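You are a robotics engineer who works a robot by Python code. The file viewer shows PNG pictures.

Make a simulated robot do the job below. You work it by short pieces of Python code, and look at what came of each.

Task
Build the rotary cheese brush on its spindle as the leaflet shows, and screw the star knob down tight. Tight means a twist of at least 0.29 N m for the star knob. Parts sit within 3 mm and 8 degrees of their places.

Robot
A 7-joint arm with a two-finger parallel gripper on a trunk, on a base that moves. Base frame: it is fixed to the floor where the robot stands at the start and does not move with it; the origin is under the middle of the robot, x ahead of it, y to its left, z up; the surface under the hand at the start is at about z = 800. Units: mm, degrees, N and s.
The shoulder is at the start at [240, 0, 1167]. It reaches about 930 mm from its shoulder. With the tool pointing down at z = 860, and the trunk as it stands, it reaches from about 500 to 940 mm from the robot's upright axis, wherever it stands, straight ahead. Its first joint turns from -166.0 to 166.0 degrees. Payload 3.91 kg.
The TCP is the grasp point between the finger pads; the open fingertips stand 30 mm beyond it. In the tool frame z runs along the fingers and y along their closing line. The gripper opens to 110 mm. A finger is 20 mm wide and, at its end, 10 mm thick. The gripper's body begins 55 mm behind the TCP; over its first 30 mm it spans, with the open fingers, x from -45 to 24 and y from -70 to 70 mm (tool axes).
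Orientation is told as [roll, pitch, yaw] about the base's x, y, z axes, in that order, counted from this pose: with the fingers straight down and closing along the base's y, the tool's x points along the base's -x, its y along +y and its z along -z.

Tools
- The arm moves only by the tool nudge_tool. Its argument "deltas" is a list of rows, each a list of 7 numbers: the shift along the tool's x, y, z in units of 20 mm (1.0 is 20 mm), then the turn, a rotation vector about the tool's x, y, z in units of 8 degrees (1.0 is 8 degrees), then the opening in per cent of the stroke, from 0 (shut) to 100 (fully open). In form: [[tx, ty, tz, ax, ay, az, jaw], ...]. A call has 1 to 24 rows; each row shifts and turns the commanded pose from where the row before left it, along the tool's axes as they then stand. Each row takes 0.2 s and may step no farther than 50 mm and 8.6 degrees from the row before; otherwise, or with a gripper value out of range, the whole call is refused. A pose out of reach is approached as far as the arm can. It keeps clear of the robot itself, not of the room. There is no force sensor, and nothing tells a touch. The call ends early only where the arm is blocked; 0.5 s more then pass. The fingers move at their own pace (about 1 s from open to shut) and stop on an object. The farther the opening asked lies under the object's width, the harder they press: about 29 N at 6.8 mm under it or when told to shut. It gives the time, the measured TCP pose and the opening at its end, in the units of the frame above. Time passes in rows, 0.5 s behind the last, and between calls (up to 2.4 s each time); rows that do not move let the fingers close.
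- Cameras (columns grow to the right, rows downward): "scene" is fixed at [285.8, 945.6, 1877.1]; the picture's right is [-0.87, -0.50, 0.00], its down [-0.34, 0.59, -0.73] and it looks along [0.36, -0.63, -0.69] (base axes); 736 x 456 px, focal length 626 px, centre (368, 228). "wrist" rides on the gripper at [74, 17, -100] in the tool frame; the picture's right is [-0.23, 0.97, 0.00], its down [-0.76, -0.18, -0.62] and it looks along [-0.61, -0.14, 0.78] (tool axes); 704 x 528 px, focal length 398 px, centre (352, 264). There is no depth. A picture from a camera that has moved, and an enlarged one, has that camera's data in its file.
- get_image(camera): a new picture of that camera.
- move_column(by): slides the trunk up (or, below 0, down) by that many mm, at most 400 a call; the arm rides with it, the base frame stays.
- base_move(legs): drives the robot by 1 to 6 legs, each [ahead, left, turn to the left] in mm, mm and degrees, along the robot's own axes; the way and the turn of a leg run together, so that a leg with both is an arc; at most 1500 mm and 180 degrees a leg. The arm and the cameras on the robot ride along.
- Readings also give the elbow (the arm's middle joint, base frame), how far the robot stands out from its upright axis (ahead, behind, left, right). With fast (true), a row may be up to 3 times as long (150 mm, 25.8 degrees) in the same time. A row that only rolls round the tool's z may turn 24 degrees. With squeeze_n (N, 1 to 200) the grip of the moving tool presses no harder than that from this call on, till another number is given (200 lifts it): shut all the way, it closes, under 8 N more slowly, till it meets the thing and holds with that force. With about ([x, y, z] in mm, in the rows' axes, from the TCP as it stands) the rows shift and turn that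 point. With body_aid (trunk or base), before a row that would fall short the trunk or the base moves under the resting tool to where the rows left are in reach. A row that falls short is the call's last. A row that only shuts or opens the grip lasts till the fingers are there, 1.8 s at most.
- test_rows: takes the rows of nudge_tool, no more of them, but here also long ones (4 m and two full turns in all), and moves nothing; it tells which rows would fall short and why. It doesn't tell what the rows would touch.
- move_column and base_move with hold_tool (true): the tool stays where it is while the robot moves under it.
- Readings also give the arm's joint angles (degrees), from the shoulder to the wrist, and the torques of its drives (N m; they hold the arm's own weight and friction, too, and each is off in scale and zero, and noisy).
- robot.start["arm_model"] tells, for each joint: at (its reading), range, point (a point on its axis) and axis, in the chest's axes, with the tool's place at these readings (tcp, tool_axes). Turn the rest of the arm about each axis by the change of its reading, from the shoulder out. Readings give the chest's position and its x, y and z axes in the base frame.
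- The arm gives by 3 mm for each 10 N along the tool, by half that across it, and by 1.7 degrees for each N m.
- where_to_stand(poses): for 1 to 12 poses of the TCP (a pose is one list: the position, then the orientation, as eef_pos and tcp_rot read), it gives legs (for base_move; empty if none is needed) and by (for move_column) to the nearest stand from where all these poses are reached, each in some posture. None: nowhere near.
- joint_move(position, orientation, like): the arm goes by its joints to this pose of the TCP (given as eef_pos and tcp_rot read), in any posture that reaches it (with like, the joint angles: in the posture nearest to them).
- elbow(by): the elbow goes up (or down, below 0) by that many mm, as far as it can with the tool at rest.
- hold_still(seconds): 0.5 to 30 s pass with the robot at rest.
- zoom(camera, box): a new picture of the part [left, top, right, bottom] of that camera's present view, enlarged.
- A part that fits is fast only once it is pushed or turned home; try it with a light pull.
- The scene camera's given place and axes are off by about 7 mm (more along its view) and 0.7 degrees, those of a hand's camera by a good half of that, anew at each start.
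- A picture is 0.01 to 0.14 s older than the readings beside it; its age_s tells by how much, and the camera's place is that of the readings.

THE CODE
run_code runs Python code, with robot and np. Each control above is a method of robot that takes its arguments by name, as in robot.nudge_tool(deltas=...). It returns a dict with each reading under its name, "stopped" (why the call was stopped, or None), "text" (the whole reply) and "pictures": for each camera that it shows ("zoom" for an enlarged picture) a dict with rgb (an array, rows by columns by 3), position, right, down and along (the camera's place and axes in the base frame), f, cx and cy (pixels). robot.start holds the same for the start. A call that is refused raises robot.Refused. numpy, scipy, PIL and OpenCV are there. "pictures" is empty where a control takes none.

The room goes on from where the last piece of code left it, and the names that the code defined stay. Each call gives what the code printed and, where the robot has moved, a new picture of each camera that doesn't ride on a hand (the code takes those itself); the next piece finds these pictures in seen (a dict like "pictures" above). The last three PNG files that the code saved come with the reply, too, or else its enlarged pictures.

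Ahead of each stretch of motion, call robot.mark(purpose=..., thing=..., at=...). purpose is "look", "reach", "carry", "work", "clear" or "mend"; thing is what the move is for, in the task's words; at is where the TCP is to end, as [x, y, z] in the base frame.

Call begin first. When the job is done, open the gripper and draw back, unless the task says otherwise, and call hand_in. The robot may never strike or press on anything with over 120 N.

Request:
begin()

```text
The code runs in /workdir/runs/start0.
time_s: 0.0
eef_pos: [563.1, -264.0, 1264.5]
tcp_rot: [0.0, 0.0, 0.0]
opening: 110.1
joint angles: [-16.1, 111.1, 60.2, 100.5, 61.5, 113.0, 84.1]
joint torques: [0.57, 17.87, -5.24, -2.43, 0.12, 0.08, -0.05]
elbow: [563.0, 64.7, 1314.1]
trunk travel left (down, up): [-682.0, 0.0]
robot x, y, heading: [-0.5, -0.8, -0.1]
stands out: [644.0, 340.0, 340.0, 340.0]
chest position: [139.5, 0.3, 1167.1]
chest axes: [[1.0, 0.0, 0.0], [0.0, 1.0, 0.0], [0.0, 0.0, 1.0]]
at 0 s; pictures: scene
```

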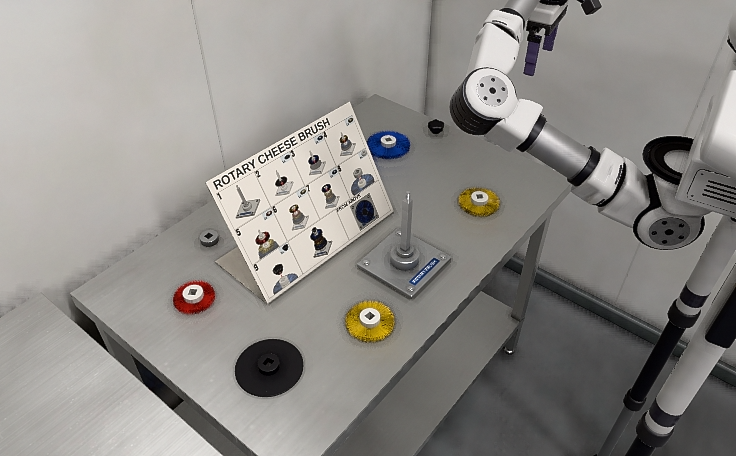

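```python
import numpy as np
from PIL import Image
print(robot.start.keys())
print(robot.start['arm_model'])
print(robot.start['text'])
r=robot.zoom(camera='scene',box=[195,90,405,310])
z=r['pictures']['zoom']
print(z['rgb'].shape, {k:v for k,v in z.items() if k!='rgb'})
Image.fromarray(z['rgb']).save('leaflet.png')
r=robot.get_image(camera='wrist')
w=r['pictures']['wrist']
Image.fromarray(w['rgb']).save('w0.png')
print({k:v for k,v in w.items() if k!='rgb'})
```

```text
dict_keys(['stopped', 'text', 'time_s', 'eef_pos', 'tcp_rot', 'opening', 'joint angles', 'joint torques', 'elbow', 'trunk travel left (down, up)', 'robot x, y, heading', 'stands out', 'chest position', 'chest axes', 'pictures', 'arm_model'])
{'at': [-16.14, 111.14, 60.18, 100.47, 61.52, 112.99, 84.07], 'range': [[-164.0, 164.0], [-66.0, 124.0], [-147.0, 147.0], [2.0, 147.0], [-164.0, 164.0], [-115.0, 115.0], [-172.0, 172.0]], 'point': [[100.0, 0.0, 100.0], [100.0, 0.0, 0.0], [196.8, 28.0, 38.9], [425.0, 62.2, 146.2], [445.5, -40.0, 206.7], [422.3, -264.1, 302.3], [422.3, -264.1, 232.3]], 'axis': [[0.0, 0.0, -1.0], [0.278, -0.9606, 0.0], [0.896, 0.2593, 0.3606], [0.4388, -0.3907, -0.8092], [-0.0951, -0.9156, 0.3906], [0.9947, -0.1033, 0.0], [0.0, -0.0001, -1.0]], 'slides': [False, False, False, False, False, False, False], 'tcp': [422.3, -264.1, 97.3], 'tool_axes': [[-1.0, 0.0, 0.0], [0.0, 1.0, -0.0001], [0.0, -0.0001, -1.0]]}
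time_s: 0.0
eef_pos: [563.1, -264.0, 1264.5]
tcp_rot: [0.0, 0.0, 0.0]
opening: 110.1
joint angles: [-16.1, 111.1, 60.2, 100.5, 61.5, 113.0, 84.1]
joint torques: [0.57, 17.87, -5.24, -2.43, 0.12, 0.08, -0.05]
elbow: [563.0, 64.7, 1314.1]
trunk travel left (down, up): [-682.0, 0.0]
robot x, y, heading: [-0.5, -0.8, -0.1]
stands out: [644.0, 340.0, 340.0, 340.0]
chest position: [139.5, 0.3, 1167.1]
chest axes: [[1.0, 0.0, 0.0], [0.0, 1.0, 0.0], [0.0, 0.0, 1.0]]
(456, 736, 3) {'position': array([ 285.8,  945.6, 1877.1]), 'right': array([-0.8663, -0.4995,  0.    ]), 'down': array([-0.3428,  0.5946, -0.7272]), 'along': array([ 0.3632, -0.63  , -0.6864]), 'f': 1298.4, 'cx': 508.9, 'cy': 286.0, 'age_s': 0.083}
{'position': array([ 488.4, -246.5, 1364.7]), 'right': array([ 2.271e-01,  9.738e-01, -9.000e-04]), 'down': array([ 0.7612, -0.177 ,  0.6238]), 'along': array([ 0.6074, -0.1424, -0.7816]), 'f': 398.2, 'cx': 352.0, 'cy': 264.0, 'age_s': 0.027}
at 0 s; pictures: leaflet.png, w0.png
```

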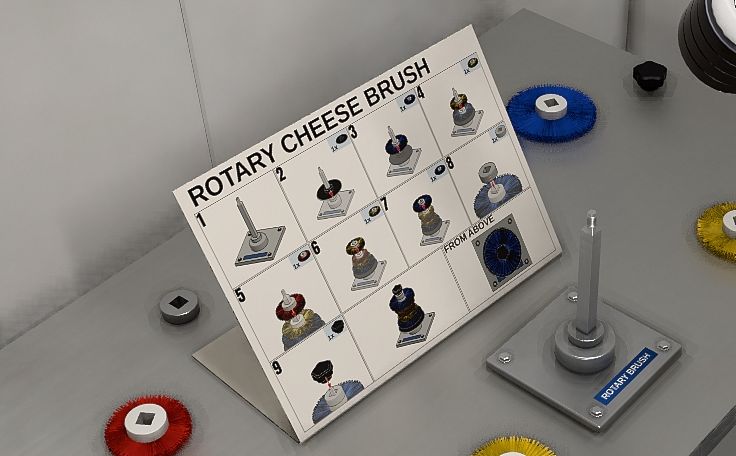

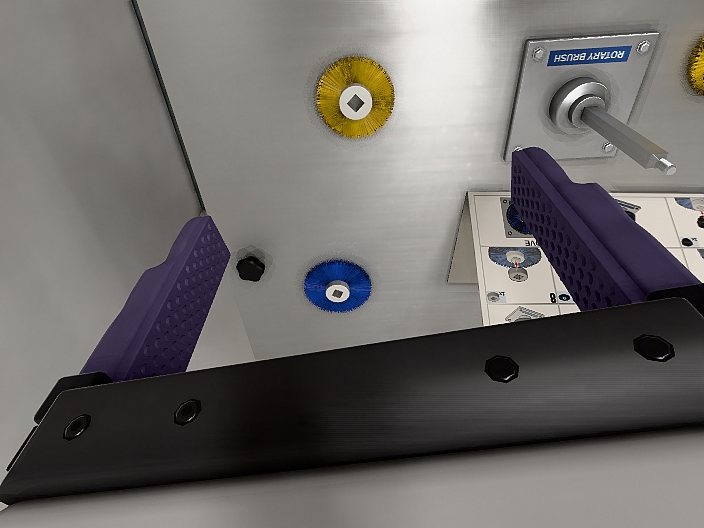

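```python
def zoom(cam,box,name=None,scale=1):
    r=robot.zoom(camera=cam,box=box)
    z=r['pictures']['zoom']
    if name:
        im=Image.fromarray(z['rgb'])
        if scale!=1: im=im.resize((int(im.width*scale),int(im.height*scale)),Image.LANCZOS)
        im.save(name)
    return z
z1=zoom('scene',[215,155,330,230],'l1.png',1.5)
z2=zoom('scene',[285,110,400,185],'l2.png',1.5)
z3=zoom('scene',[235,215,350,295],'l3.png',1.5)
print(z1['f'],z1['rgb'].shape)
```

```text
3808.7 (456, 736, 3)
at 0 s; pictures: l1.png, l2.png, l3.png
```

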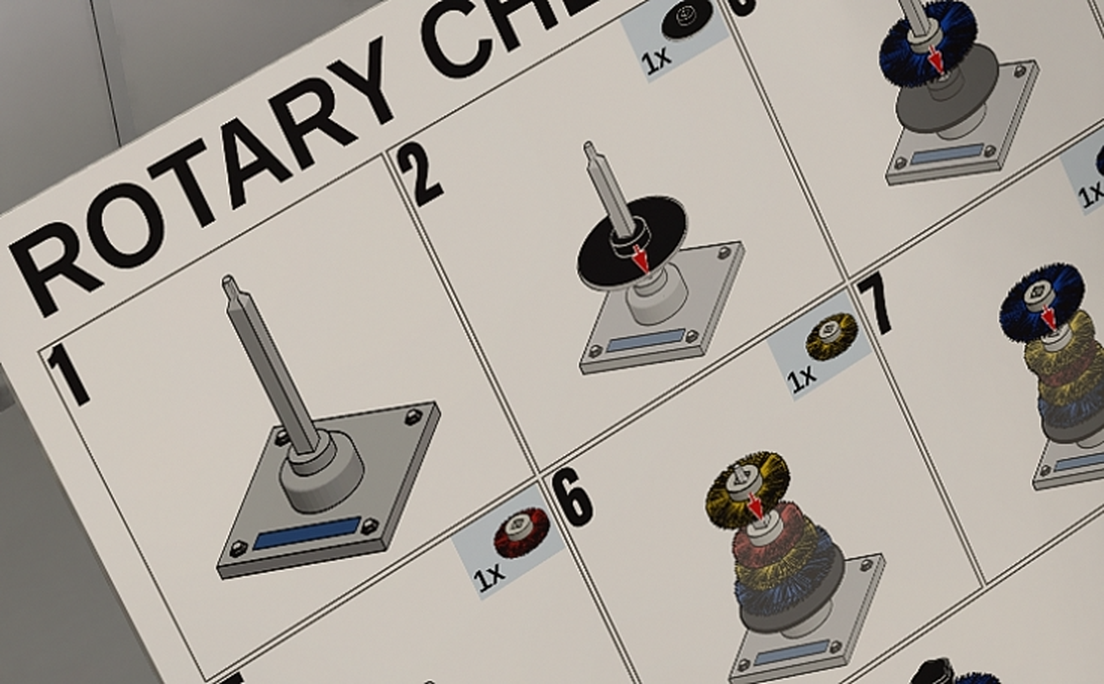

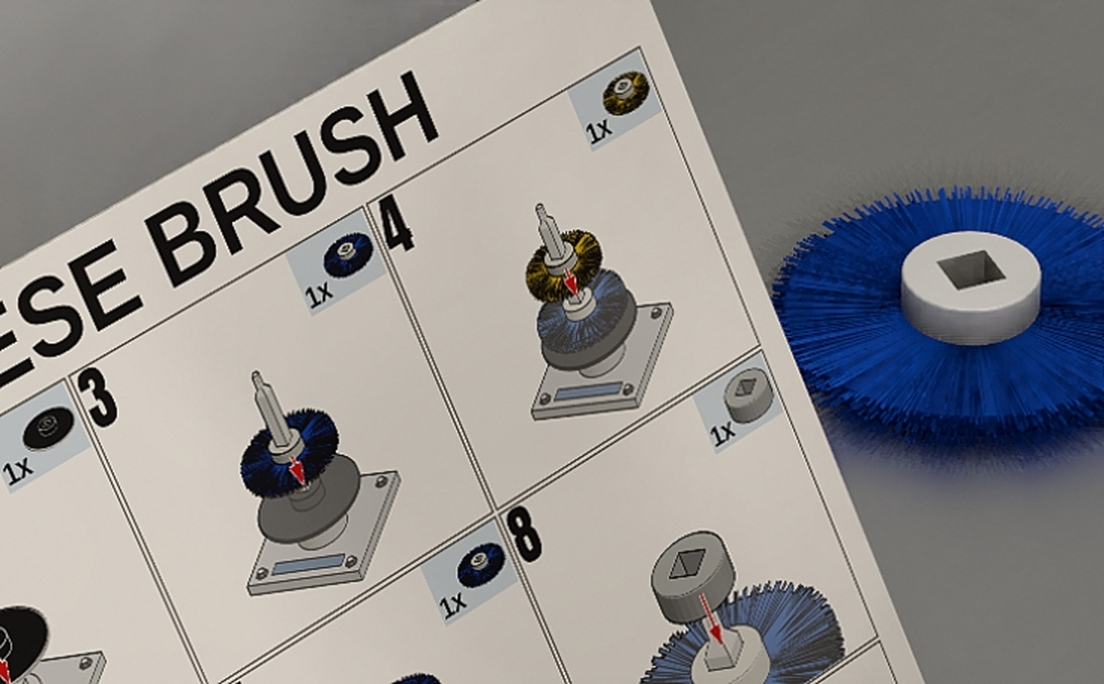

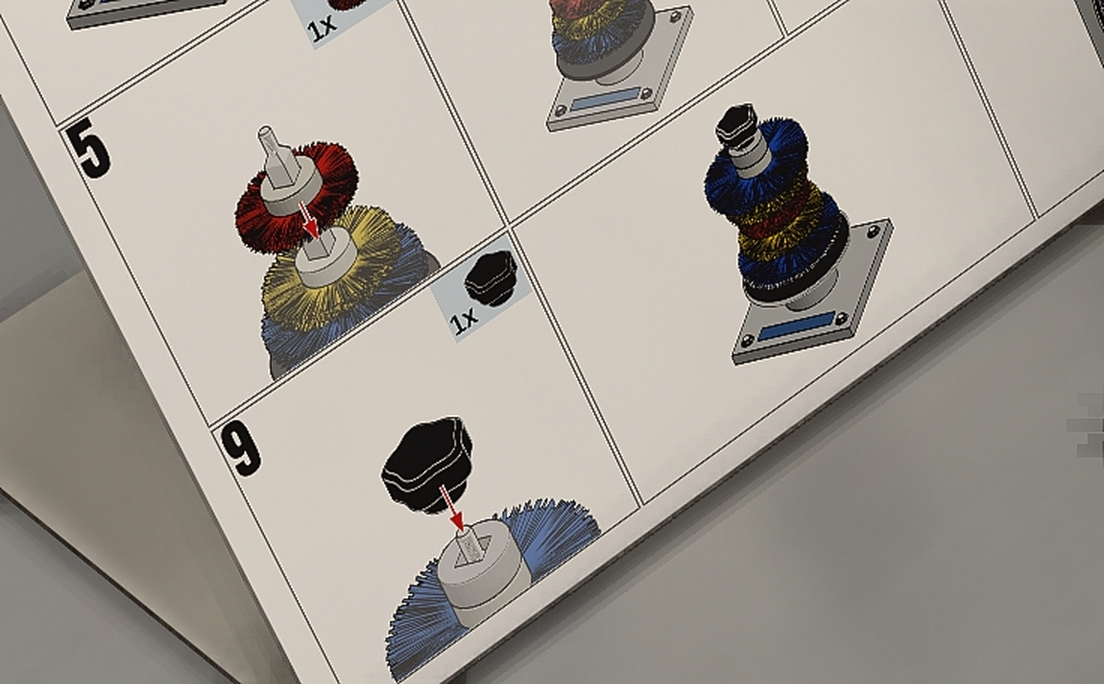

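```python
z1=zoom('scene',[310,160,410,250],'l1.png',1.5)
z2=zoom('scene',[60,180,330,410],'l2.png',1.5)
z3=zoom('scene',[330,80,600,300],'l3.png',1.5)
```

```text
at 0 s; pictures: l1.png, l2.png, l3.png
```

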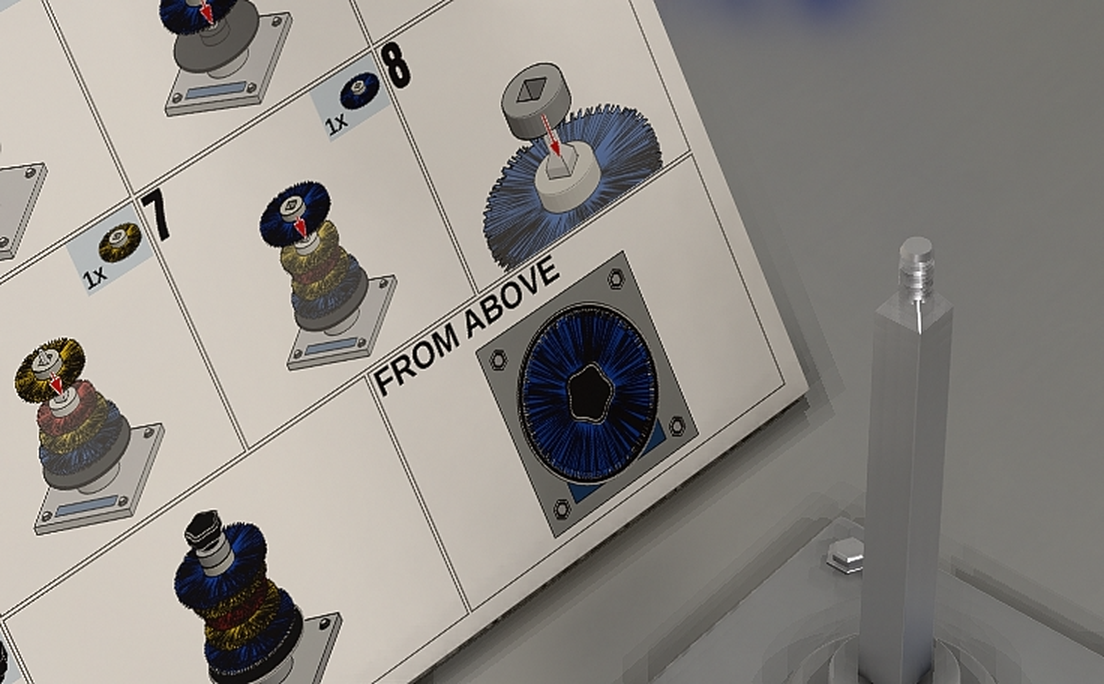

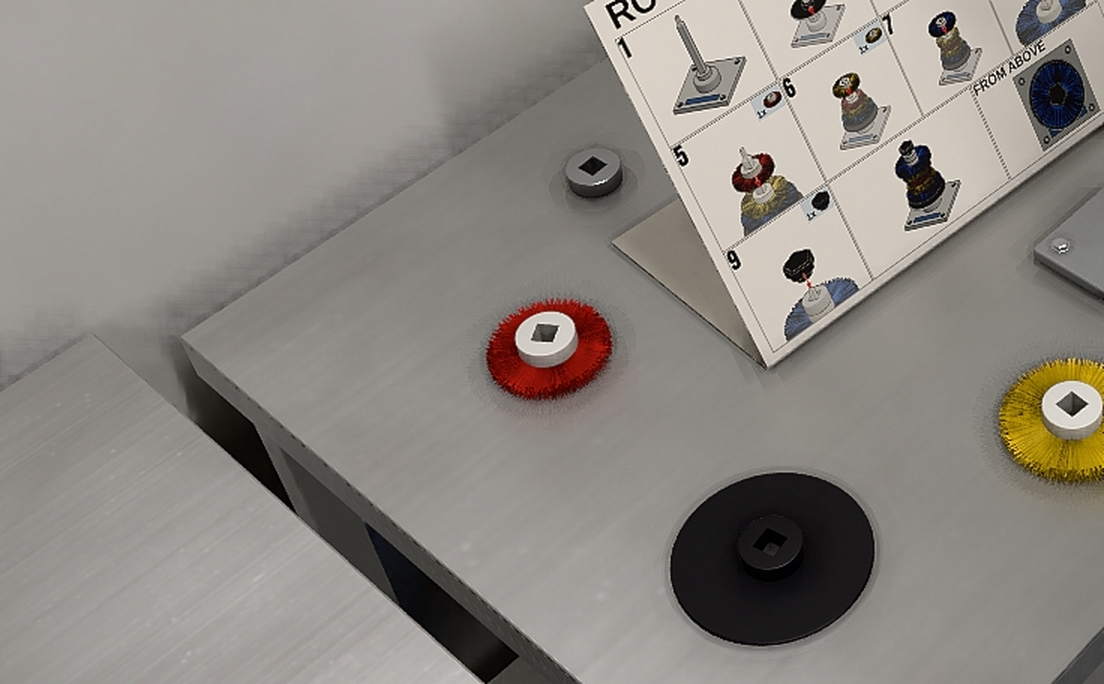

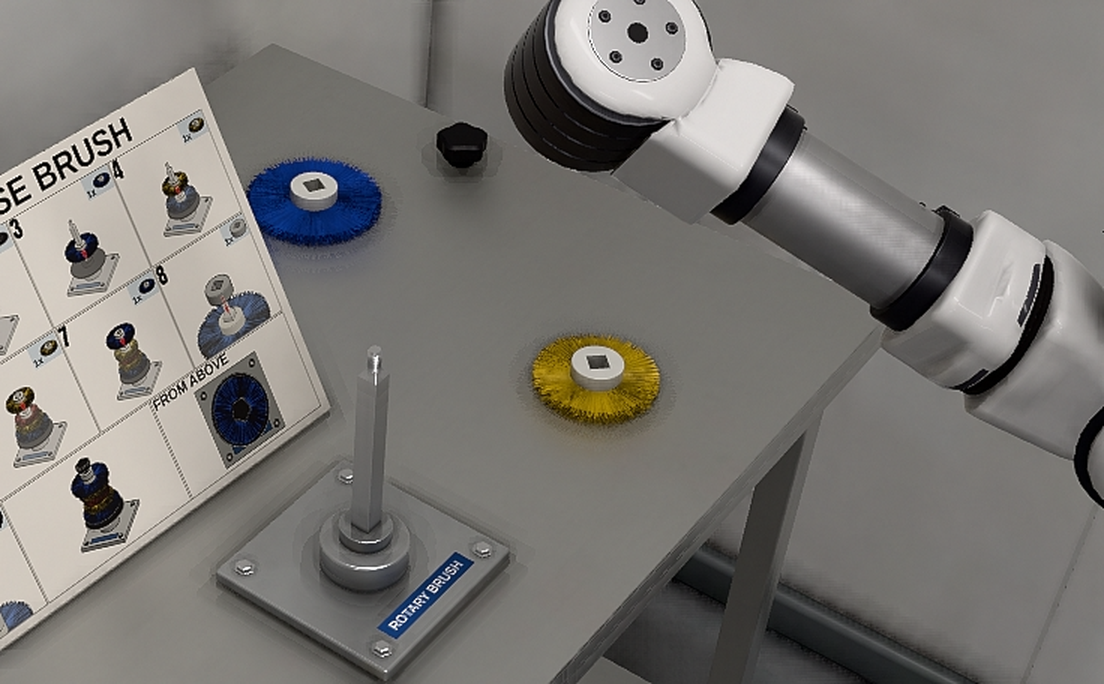

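```python
from scipy.spatial.transform import Rotation as Rot
import cv2
def ray(c,u,v):
    d=np.array(c['along'])+np.array(c['right'])*(u-c['cx'])/c['f']+np.array(c['down'])*(v-c['cy'])/c['f']
    return np.array(c['position'],float), d/np.linalg.norm(d)
def onz(c,u,v,z):
    p,d=ray(c,u,v); return p+d*(z-p[2])/d[2]
def proj(c,P):
    q=np.array(P,float)-np.array(c['position'])
    a=q@np.array(c['along'])
    return np.stack([c['cx']+c['f']*(q@np.array(c['right']))/a, c['cy']+c['f']*(q@np.array(c['down']))/a],-1)
def tri(*rays):
    A=np.zeros((3,3));b=np.zeros(3)
    for p,d in rays:
        M=np.eye(3)-np.outer(d,d);A+=M;b+=M@p
    X=np.linalg.solve(A,b)
    return X,[float(np.linalg.norm((np.eye(3)-np.outer(d,d))@(X-p))) for p,d in rays]
S=robot.start['pictures']['scene']; W0=w
np.set_printoptions(precision=1,suppress=True)
for n,s,ww in [('yel',(479.5,196.5),(355.5,102.5)),('blue',(388.5,139.5),(337,293)),('knob',(436.5,124),(250,268)),('tip',(408,192.5),(670.5,169))]:
    print(n,tri(ray(S,*s),ray(W0,*ww)))
for n,s in [('black',(268,360)),('yel2',(370,315)),('red',(193,292)),('collar',(208.5,235))]:
    print(n,onz(S,*s,822))
for n,s in [('c1',(71,293)),('c2',(375,95)),('c3',(571,185)),('lf1',(267,303)),('lf2',(395,213)),('lf3',(215,261)),('t2',(42,294)),('edge',(322,455))]:
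    print(n,onz(S,*s,800))
zw1=zoom('wrist',[480,10,704,200],'l1.png',1.5)
zw2=zoom('wrist',[220,230,390,330],'l2.png',1.5)
zw3=zoom('wrist',[300,50,410,145],'l3.png',1.5)
```

```text
yel (array([ 652.4, -279.5,  813.1]), [3.5885228723026423, 3.588522872302787])
blue (array([ 987.1, -392.7,  806.2]), [1.7116407281769404, 1.7116407281771198])
knob (array([ 896. , -532.4,  806.1]), [5.161023576344497, 5.161023576344473])
tip (array([ 722.7,   12.6, 1010.3]), [2.5716738869710687, 2.5716738869711984])
black [825.2 411.6 822. ]
yel2 [705.  209.9 822. ]
red [1076.7  349.6  822. ]
collar [1166.8  191.8  822. ]
c1 [1329.7  477.   800. ]
c2 [1148.9 -596.8  800. ]
c3 [ 465.2 -463.5  800. ]
lf1 [928.9 279.6 800. ]
lf2 [ 823.7 -126.3  800. ]
lf3 [1113.2  237.1  800. ]
t2 [1384.   511.7  800. ]
edge [628.9 517.2 800. ]
at 0 s; pictures: l1.png, l2.png, l3.png
```

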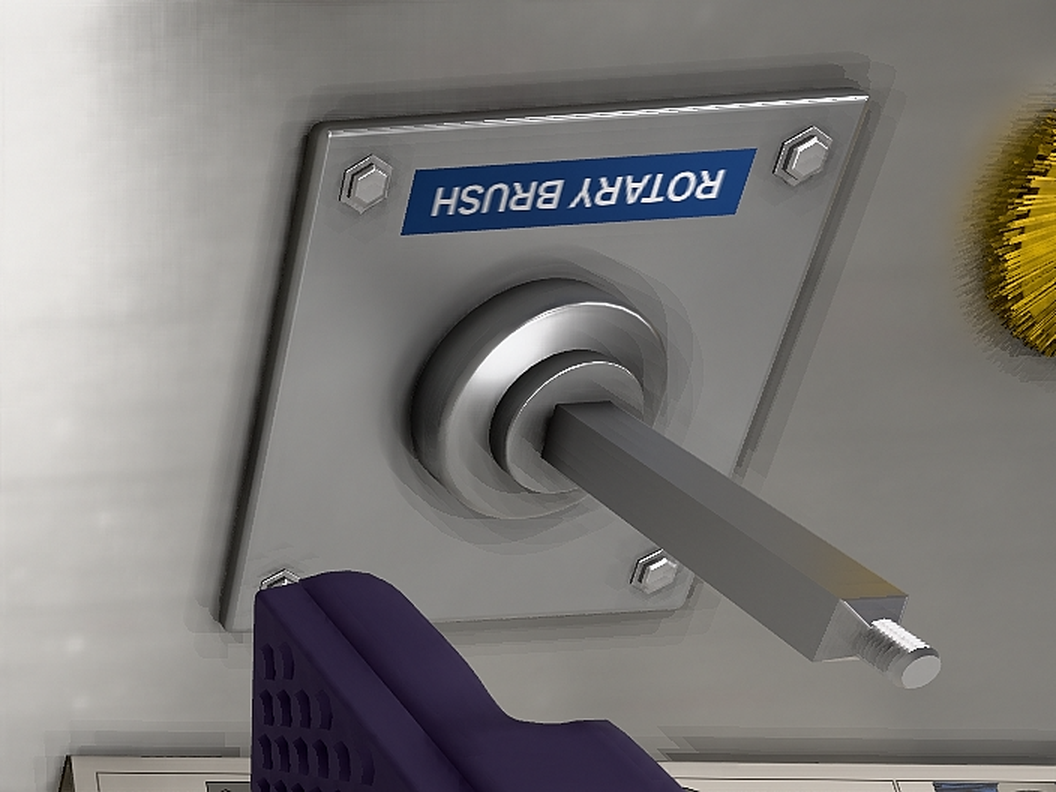

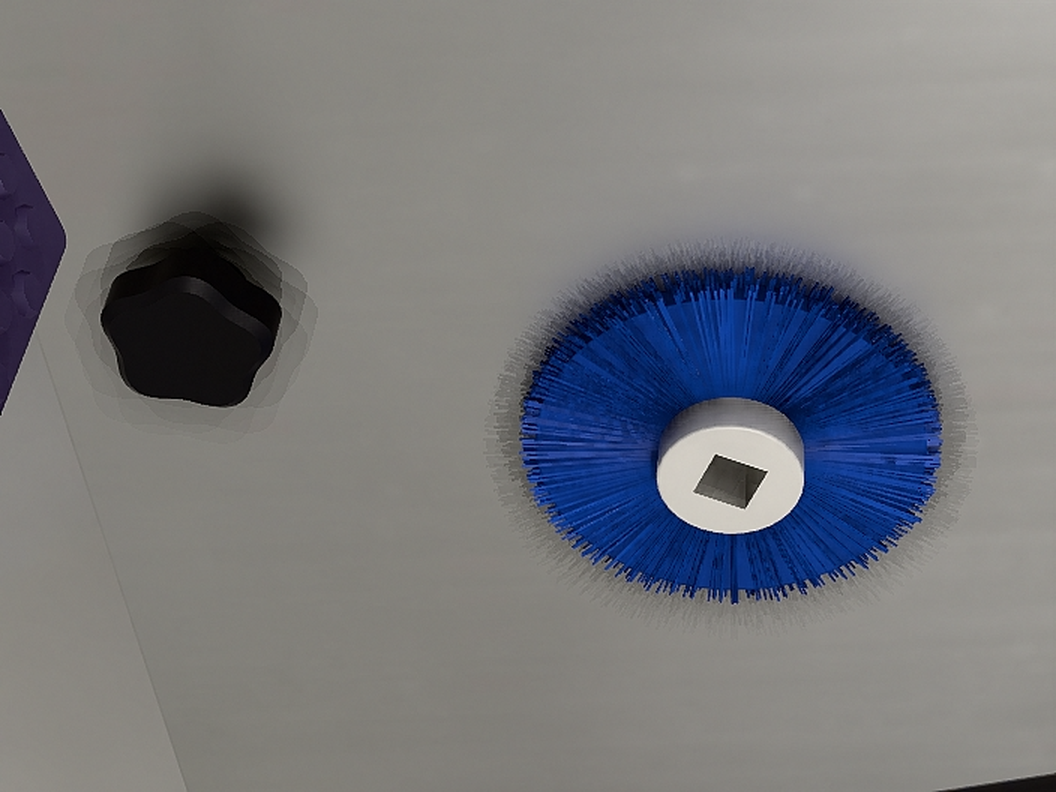

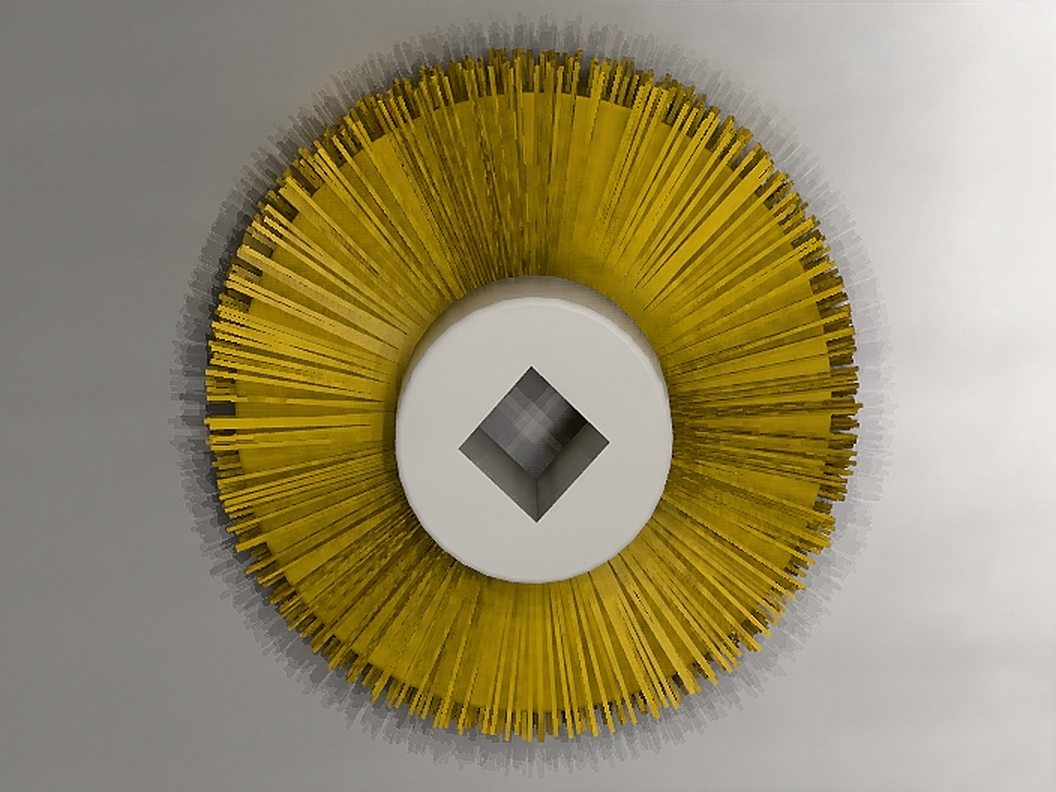

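```python
zg=zoom('scene',[470,0,630,100],'l1.png',1.5)
zs=zoom('scene',[345,180,465,305],'l2.png',1.5)
zb=zoom('scene',[400,200,736,456],'l3.png',1.5)
print(proj(zg,[563.1,-264+55,1234.5])*1.5,proj(zg,[563.1,-264-55,1234.5])*1.5,proj(zg,W0['position'])*1.5)
```

```text
[443.2 498.5] [560.2 344.1] [836.8  81.9]
at 0 s; pictures: l1.png, l2.png, l3.png
```

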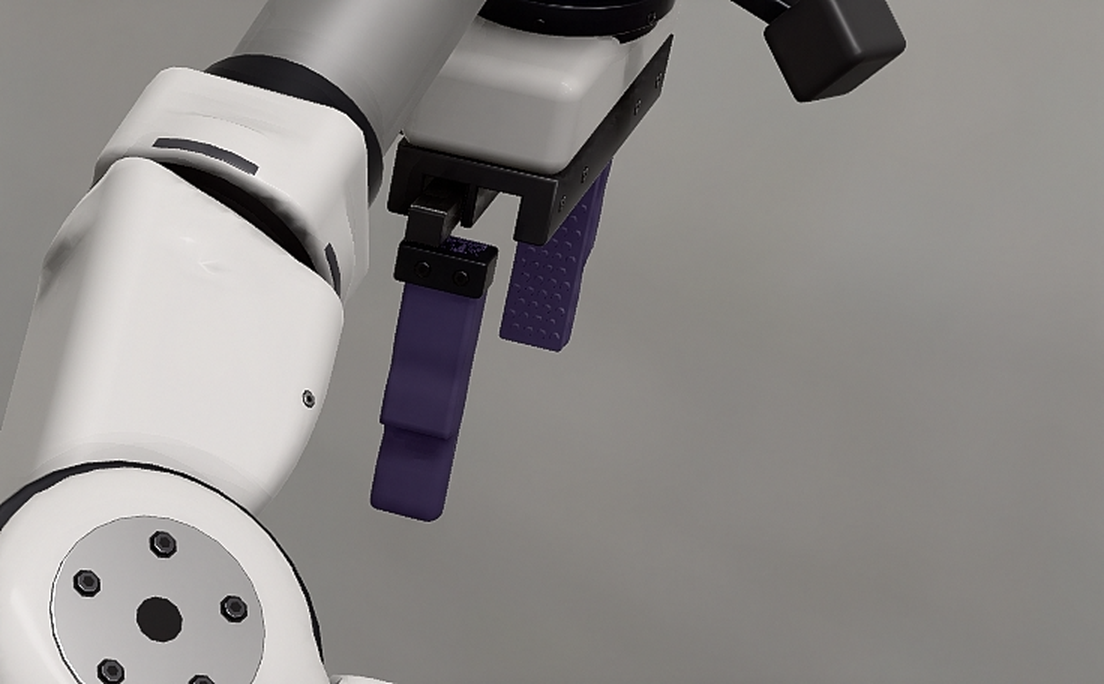

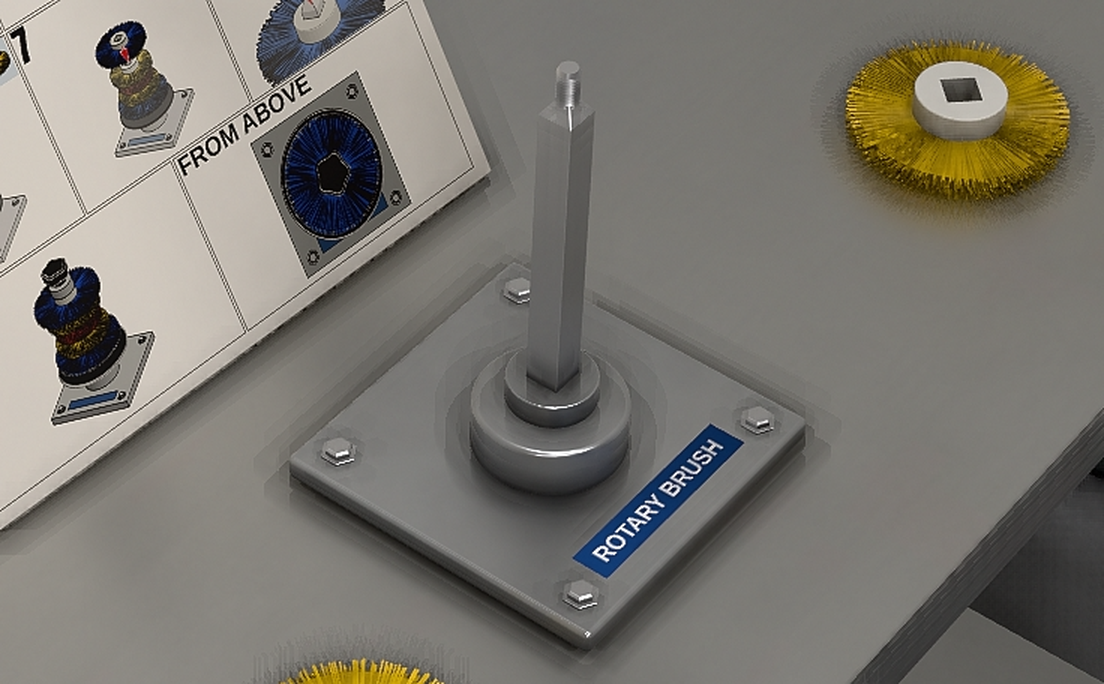

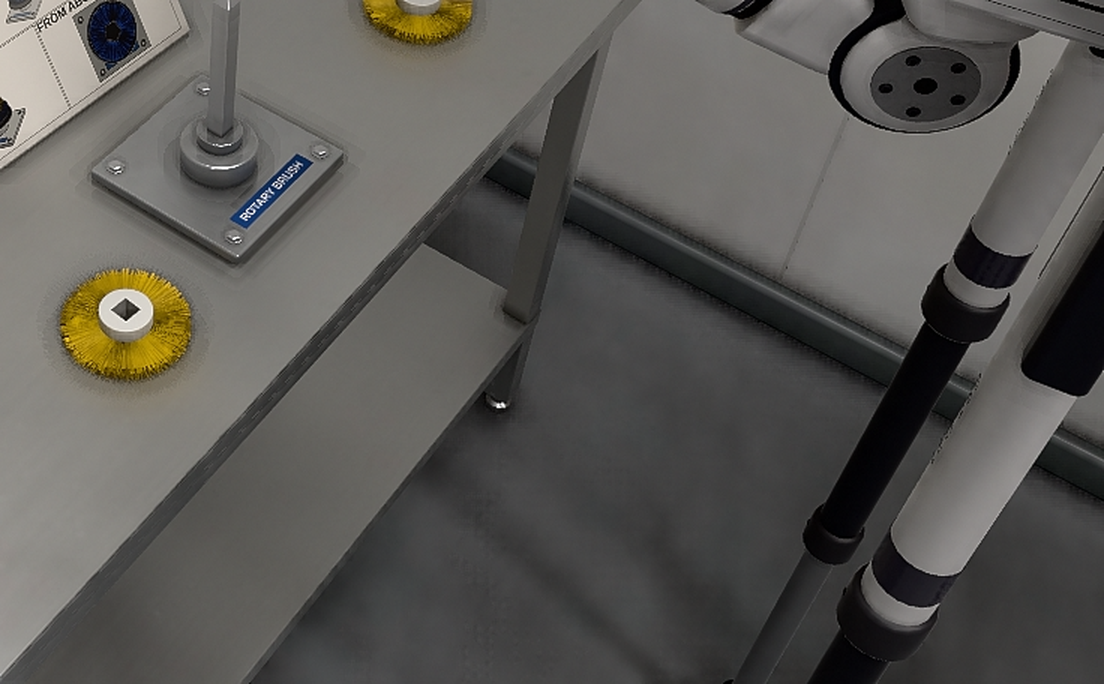

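```python
zf1=zoom('wrist',[130,195,290,315],'l1.png',1.5)
zf2=zoom('wrist',[480,130,640,250],'l2.png',1.5)
zbk=zoom('scene',[345,100,468,176],'l3.png',1.5)
for zz in (zf1,zf2):
    for sy in (-1,1):
        print([ (proj(zz,[563.1+sx*10,-264+sy*55,1234.5])*1.5).round(0).tolist() for sx in (-1,1)])
```

```text
[[497.0, 123.0], [642.0, 393.0]]
[[2459.0, -292.0], [2458.0, 40.0]]
[[-1813.0, 552.0], [-1668.0, 822.0]]
[[149.0, 137.0], [148.0, 469.0]]
at 0 s; pictures: l1.png, l2.png, l3.png
```

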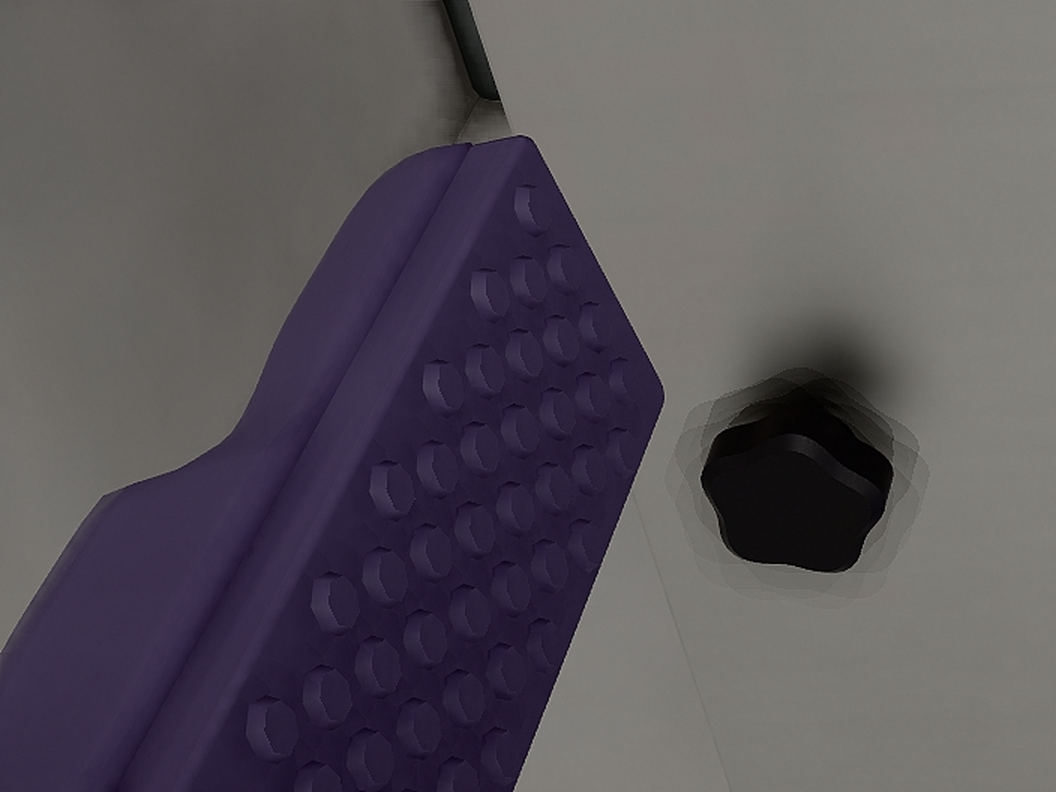

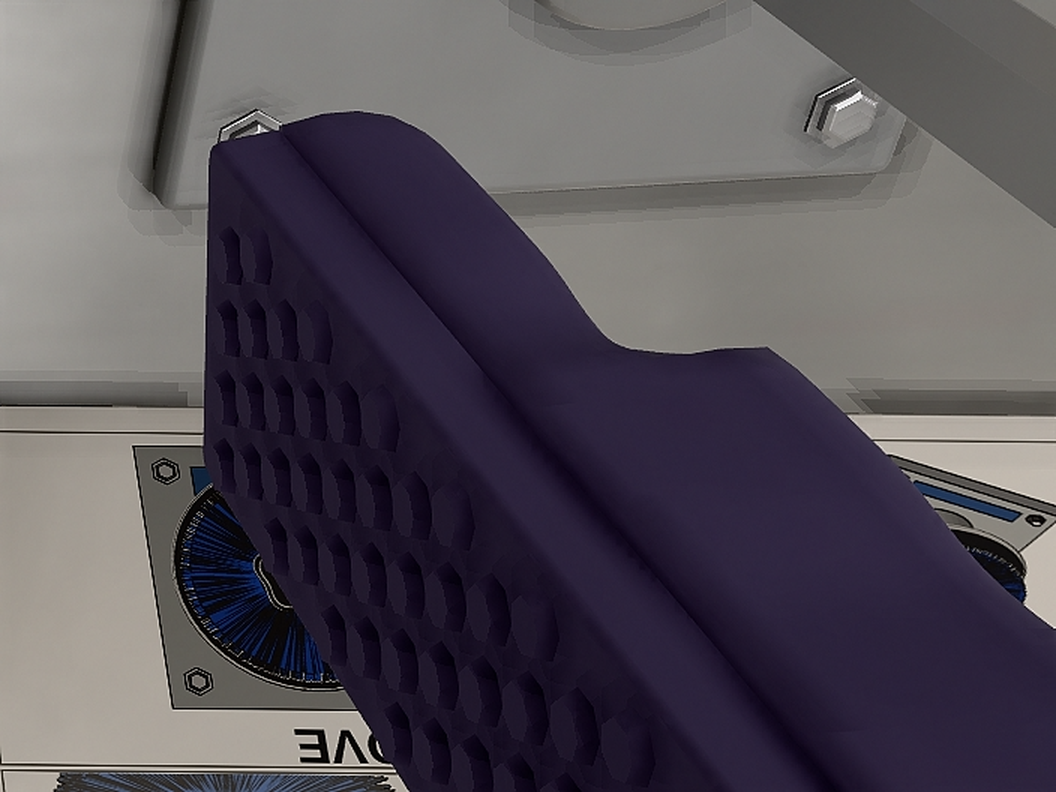

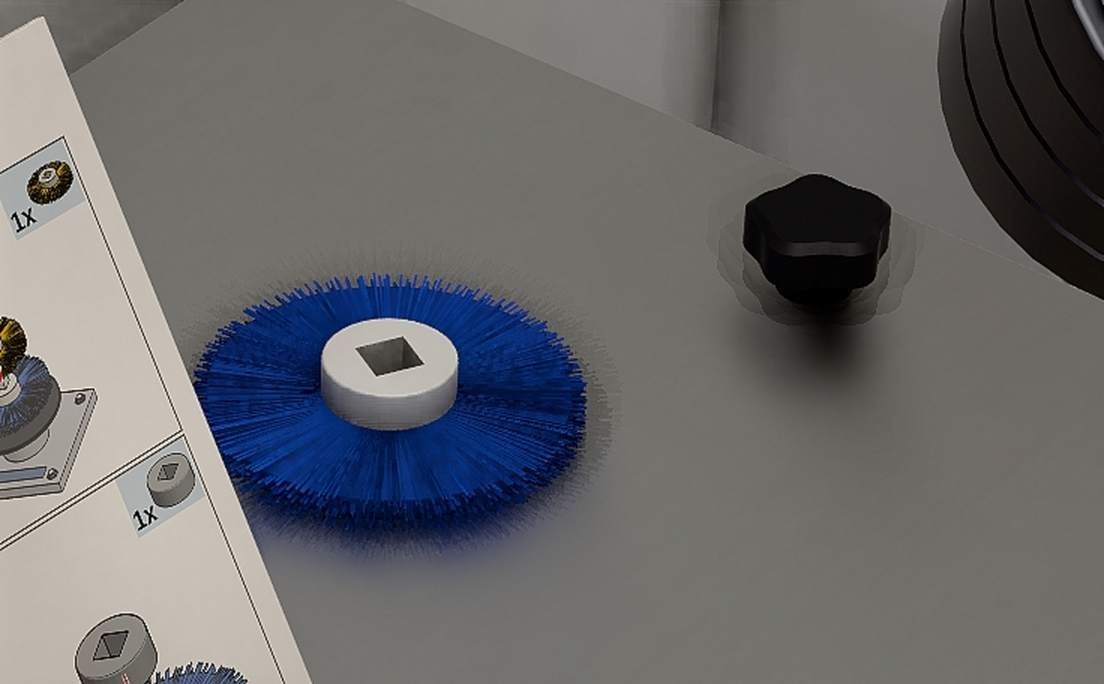

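```python
from scipy.optimize import least_squares
R0=np.diag([-1.,1,-1])
def Rtool(rpy): return Rot.from_euler('xyz',rpy,degrees=True).as_matrix()@R0
def rpy_of(R): return Rot.from_matrix(R@R0.T).as_euler('xyz',degrees=True)
def camcorr(c,e):
    B=np.stack([c['right'],c['down'],c['along']],1).astype(float)
    B2=B@Rot.from_rotvec(np.radians(e[3:6])).as_matrix()
    d=dict(c); d['position']=np.array(c['position'],float)+B@e[:3]; d['right'],d['down'],d['along']=B2.T
    return d
OBS=[] # (camkind, pic, name or fixed point, u, v, sigma in base px)
def add(kind,pic,name,u,v,sig=0.3,sc=1.5):
    OBS.append((kind,{k:v_ for k,v_ in pic.items() if k!='rgb'},name,u/sc,v/sc,sig))
for n,s_,w_ in [('tip',(568,68),(922,670)),('bNR',(757,415),(370,186)),('bNL',(580,590),(808,158)),('bFL',(338,447),(658,574)),
   ('lNR',(744,441),(414,170)),('lNL',(605,578),(756,148)),('lFL',(573,558),(737,214)),('lFR',(716,423),(401,235))]:
    add('s',zs,n,*s_); add('w',zw1,n,*w_)
for n,s_,w_ in [('y1',(984,100),(531,366)),('y2',(947,102),(609,442)),('y3',(940,79),(537,522)),('y4',(976,77),(458,449))]:
    add('s',zs,n,*s_); add('w',zw3,n,*w_)
for n,s_,w_ in [('u1',(424,365),(715,454)),('u2',(374,377),(768,471)),('u3',(355,347),(745,509)),('u4',(405,336),(693,491))]:
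    add('s',zbk,n,*s_); add('w',zw2,n,*w_)
P0=np.array(robot.start['eef_pos']);Rt0=Rtool(robot.start['tcp_rot'])
fp=lambda x,y,z: P0+Rt0@np.array([x,y,z])
add('w',zf1,fp(10,-55,30),526,128,1.5);add('w',zf1,fp(-10,-55,30),667,393,1.5)
add('w',zf2,fp(10,55,30),211,140,1.5);add('w',zf2,fp(-10,55,30),203,470,1.5)
add('s',zg,fp(-10,-55,30),498,336,0.8);add('s',zg,fp(10,-55,30),565,354,0.8)
SAMEZ=[['y1','y2','y3','y4','u1','u2','u3','u4'],['bNR','bNL','bFL'],['lNR','lNL','lFL','lFR']]
def solve(verbose=True):
    global ES,EW,PT
    names=sorted({o[2] for o in OBS if isinstance(o[2],str)})
    X0=[]
    for n in names:
        rs=[ray(o[1],o[3],o[4]) for o in OBS if isinstance(o[2],str) and o[2]==n]
        X0.append(tri(*rs)[0])
    def f(x):
        es,ew=x[:6],x[6:12];pt=dict(zip(names,x[12:].reshape(-1,3)))
        r=[es[:3]/np.array([5,5,10]),es[3:]/0.5,ew[:3]/3,ew[3:]/0.3]
        for k,c,n,u,v,sg in OBS:
            cc=camcorr(c,es if k=='s' else ew)
            P=pt[n] if isinstance(n,str) else n
            r.append((proj(cc,P)-[u,v])/(c['f']/(626 if k=='s' else 398.2))/sg)
        for g in SAMEZ:
            zz=np.array([pt[n][2] for n in g]); r.append((zz-zz.mean())/0.1)
        return np.concatenate(r)
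    s=least_squares(f,np.r_[np.zeros(12),np.ravel(X0)])
    ES,EW=s.x[:6],s.x[6:12];PT=dict(zip(names,s.x[12:].reshape(-1,3)))
    C=np.linalg.inv(s.jac.T@s.jac);sd=np.sqrt(np.diag(C))
    if verbose:
        print('cost',2*s.cost,len(s.fun)-len(s.x))
        with np.printoptions(precision=2):
            print('ES',ES,sd[:6]);print('EW',EW,sd[6:12])
            for i,n in enumerate(names):print(n,PT[n],sd[12+3*i:15+3*i])
    return s
s=solve()
print(s.fun[12:].round(1))
```

```text
cost 21.11092844541391 43
ES [2.87 1.84 3.79 0.21 0.13 0.5 ] [4.11 3.57 8.96 0.14 0.18 0.18]
EW [-2.8  -0.56  1.48 -0.09  0.15  0.05] [0.7  0.54 0.68 0.16 0.22 0.16]
bFL [794.84  60.9  809.94] [2.96 2.61 3.86]
bNL [667.75  83.01 809.95] [2.29 2.58 3.86]
bNR [645.98 -43.83 809.95] [2.   1.9  3.86]
lFL [679.91  66.7  807.27] [2.34 2.52 3.86]
lFR [662.43 -33.03 807.28] [2.11 1.99 3.86]
lNL [662.4   69.11 807.24] [2.26 2.52 3.86]
lNR [645.3  -30.08 807.25] [2.03 1.98 3.86]
tip [ 719.62    8.82 1013.87] [1.89 1.93 2.29]
u1 [ 964.64 -390.97  818.5 ] [4.24 2.83 4.06]
u2 [ 975.15 -377.25  818.5 ] [4.32 2.78 4.06]
u3 [ 988.52 -387.95  818.51] [4.44 2.88 4.06]
u4 [ 977.56 -401.37  818.51] [4.35 2.93 4.06]
y1 [ 637.02 -278.53  818.51] [1.76 1.61 4.06]
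y2 [ 651.2  -268.95  818.5 ] [1.85 1.61 4.06]
y3 [ 660.73 -282.86  818.51] [1.9  1.67 4.06]
y4 [ 646.67 -292.61  818.51] [1.81 1.68 4.06]
[ 0.5  0.5  0.   0.3  0.3  0.6 -0.1  0.2  0.3  0.1  0.1  0.2  0.4  0.1
  0.2  0.3  0.7 -0.   0.2  0.3  1.1 -0.5  0.6  0.5 -0.8 -0.1 -0.3 -0.4
 -2.5 -0.2 -0.8 -1.2 -0.5  0.1 -0.2 -0.2  0.3  0.1  0.1  0.1 -0.   0.2
 -0.   0.  -0.4  0.  -0.1 -0.2  0.2 -0.5  0.2 -0.   0.6 -0.3  0.3  0.3
 -0.   0.2 -0.1  0.1 -0.3  0.1 -0.1 -0.1  0.2 -0.2  0.5  0.5 -0.4 -0.5
 -0.3 -0.   0.5 -0.3 -0.3 -0.8  0.  -0.   0.   0.  -0.  -0.1  0.   0.
  0.1 -0.  -0.  -0.1 -0.2  0.1  0.2]
at 0 s; pictures: none, as the robot has not moved
```

```python
cs=lambda c:camcorr(c,ES); cw=lambda c:camcorr(c,EW)
def onaxis(c,u,v,xy):
    p,d=ray(c,u,v); t=((np.array(xy)-p[:2])@d[:2])/(d[:2]@d[:2]); return p+t*d
# shoulder corners of square section
for s_,w_ in [((594,112),(839,600)),((571,131),(907,596)),((537,116),None),(None,(812,661))]:
    if s_ and w_: print(tri(ray(cs(zs),s_[0]/1.5,s_[1]/1.5),ray(cw(zw1),w_[0]/1.5,w_[1]/1.5)))
print('seat corner',tri(ray(cs(zs),557/1.5,392/1.5),ray(cw(zw1),611/1.5,401/1.5)))
for q in [(839,600),(907,596),(812,661)]: print(onz(cw(zw1),q[0]/1.5,q[1]/1.5,991))
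Sc=cs(S)
for n,s_ in [('c1',(71,293)),('c2',(375,95)),('c3',(571,185)),('lf1',(267,303)),('lf2',(395,213)),('lf3',(215,261)),('t2',(42,294)),('edge',(322,455))]:
    print(n,onz(Sc,*s_,797))
A=onz(Sc,267,303,797);B=onz(Sc,215,261,797);C=onz(Sc,395,213,797)
n=(C-A)/np.linalg.norm(C-A)
for q,o in (((206,181),A),((349,101),C)):
    p,d=ray(Sc,*q); t=((o-p)@n)/(d@n); print('leaflet top',p+t*d)
zblk=zoom('scene',[208,330,331,406],'l1.png',1.5)
zred=zoom('scene',[140,222,290,318],'l2.png',1.5)
zy2=zoom('scene',[308,282,431,358],'l3.png',1.5)
```

```text
(array([710.9,   2.2, 990.5]), [0.2216205105800152, 0.2216205105802568])
(array([713.4,  17.3, 990.9]), [0.11930042498596734, 0.11930042498569753])
seat corner (array([713.4,  17.7, 845.7]), [0.1411299963306063, 0.14112999633081616])
[710.8   1.9 991. ]
[713.4  17.2 991. ]
[726.1  -0.9 991. ]
c1 [1336.3  462.8  797. ]
c2 [1146.2 -615.   797. ]
c3 [ 459.3 -470.2  797. ]
lf1 [930.6 268.9 797. ]
lf2 [ 821.7 -137.2  797. ]
lf3 [1116.1  224.1  797. ]
t2 [1391.4  497.2  797. ]
edge [630.8 510.3 797. ]
leaflet top [1077.7  229.4 1059.8]
leaflet top [ 976.7 -178.8 1060.6]
at 0 s; pictures: l1.png, l2.png, l3.png
```

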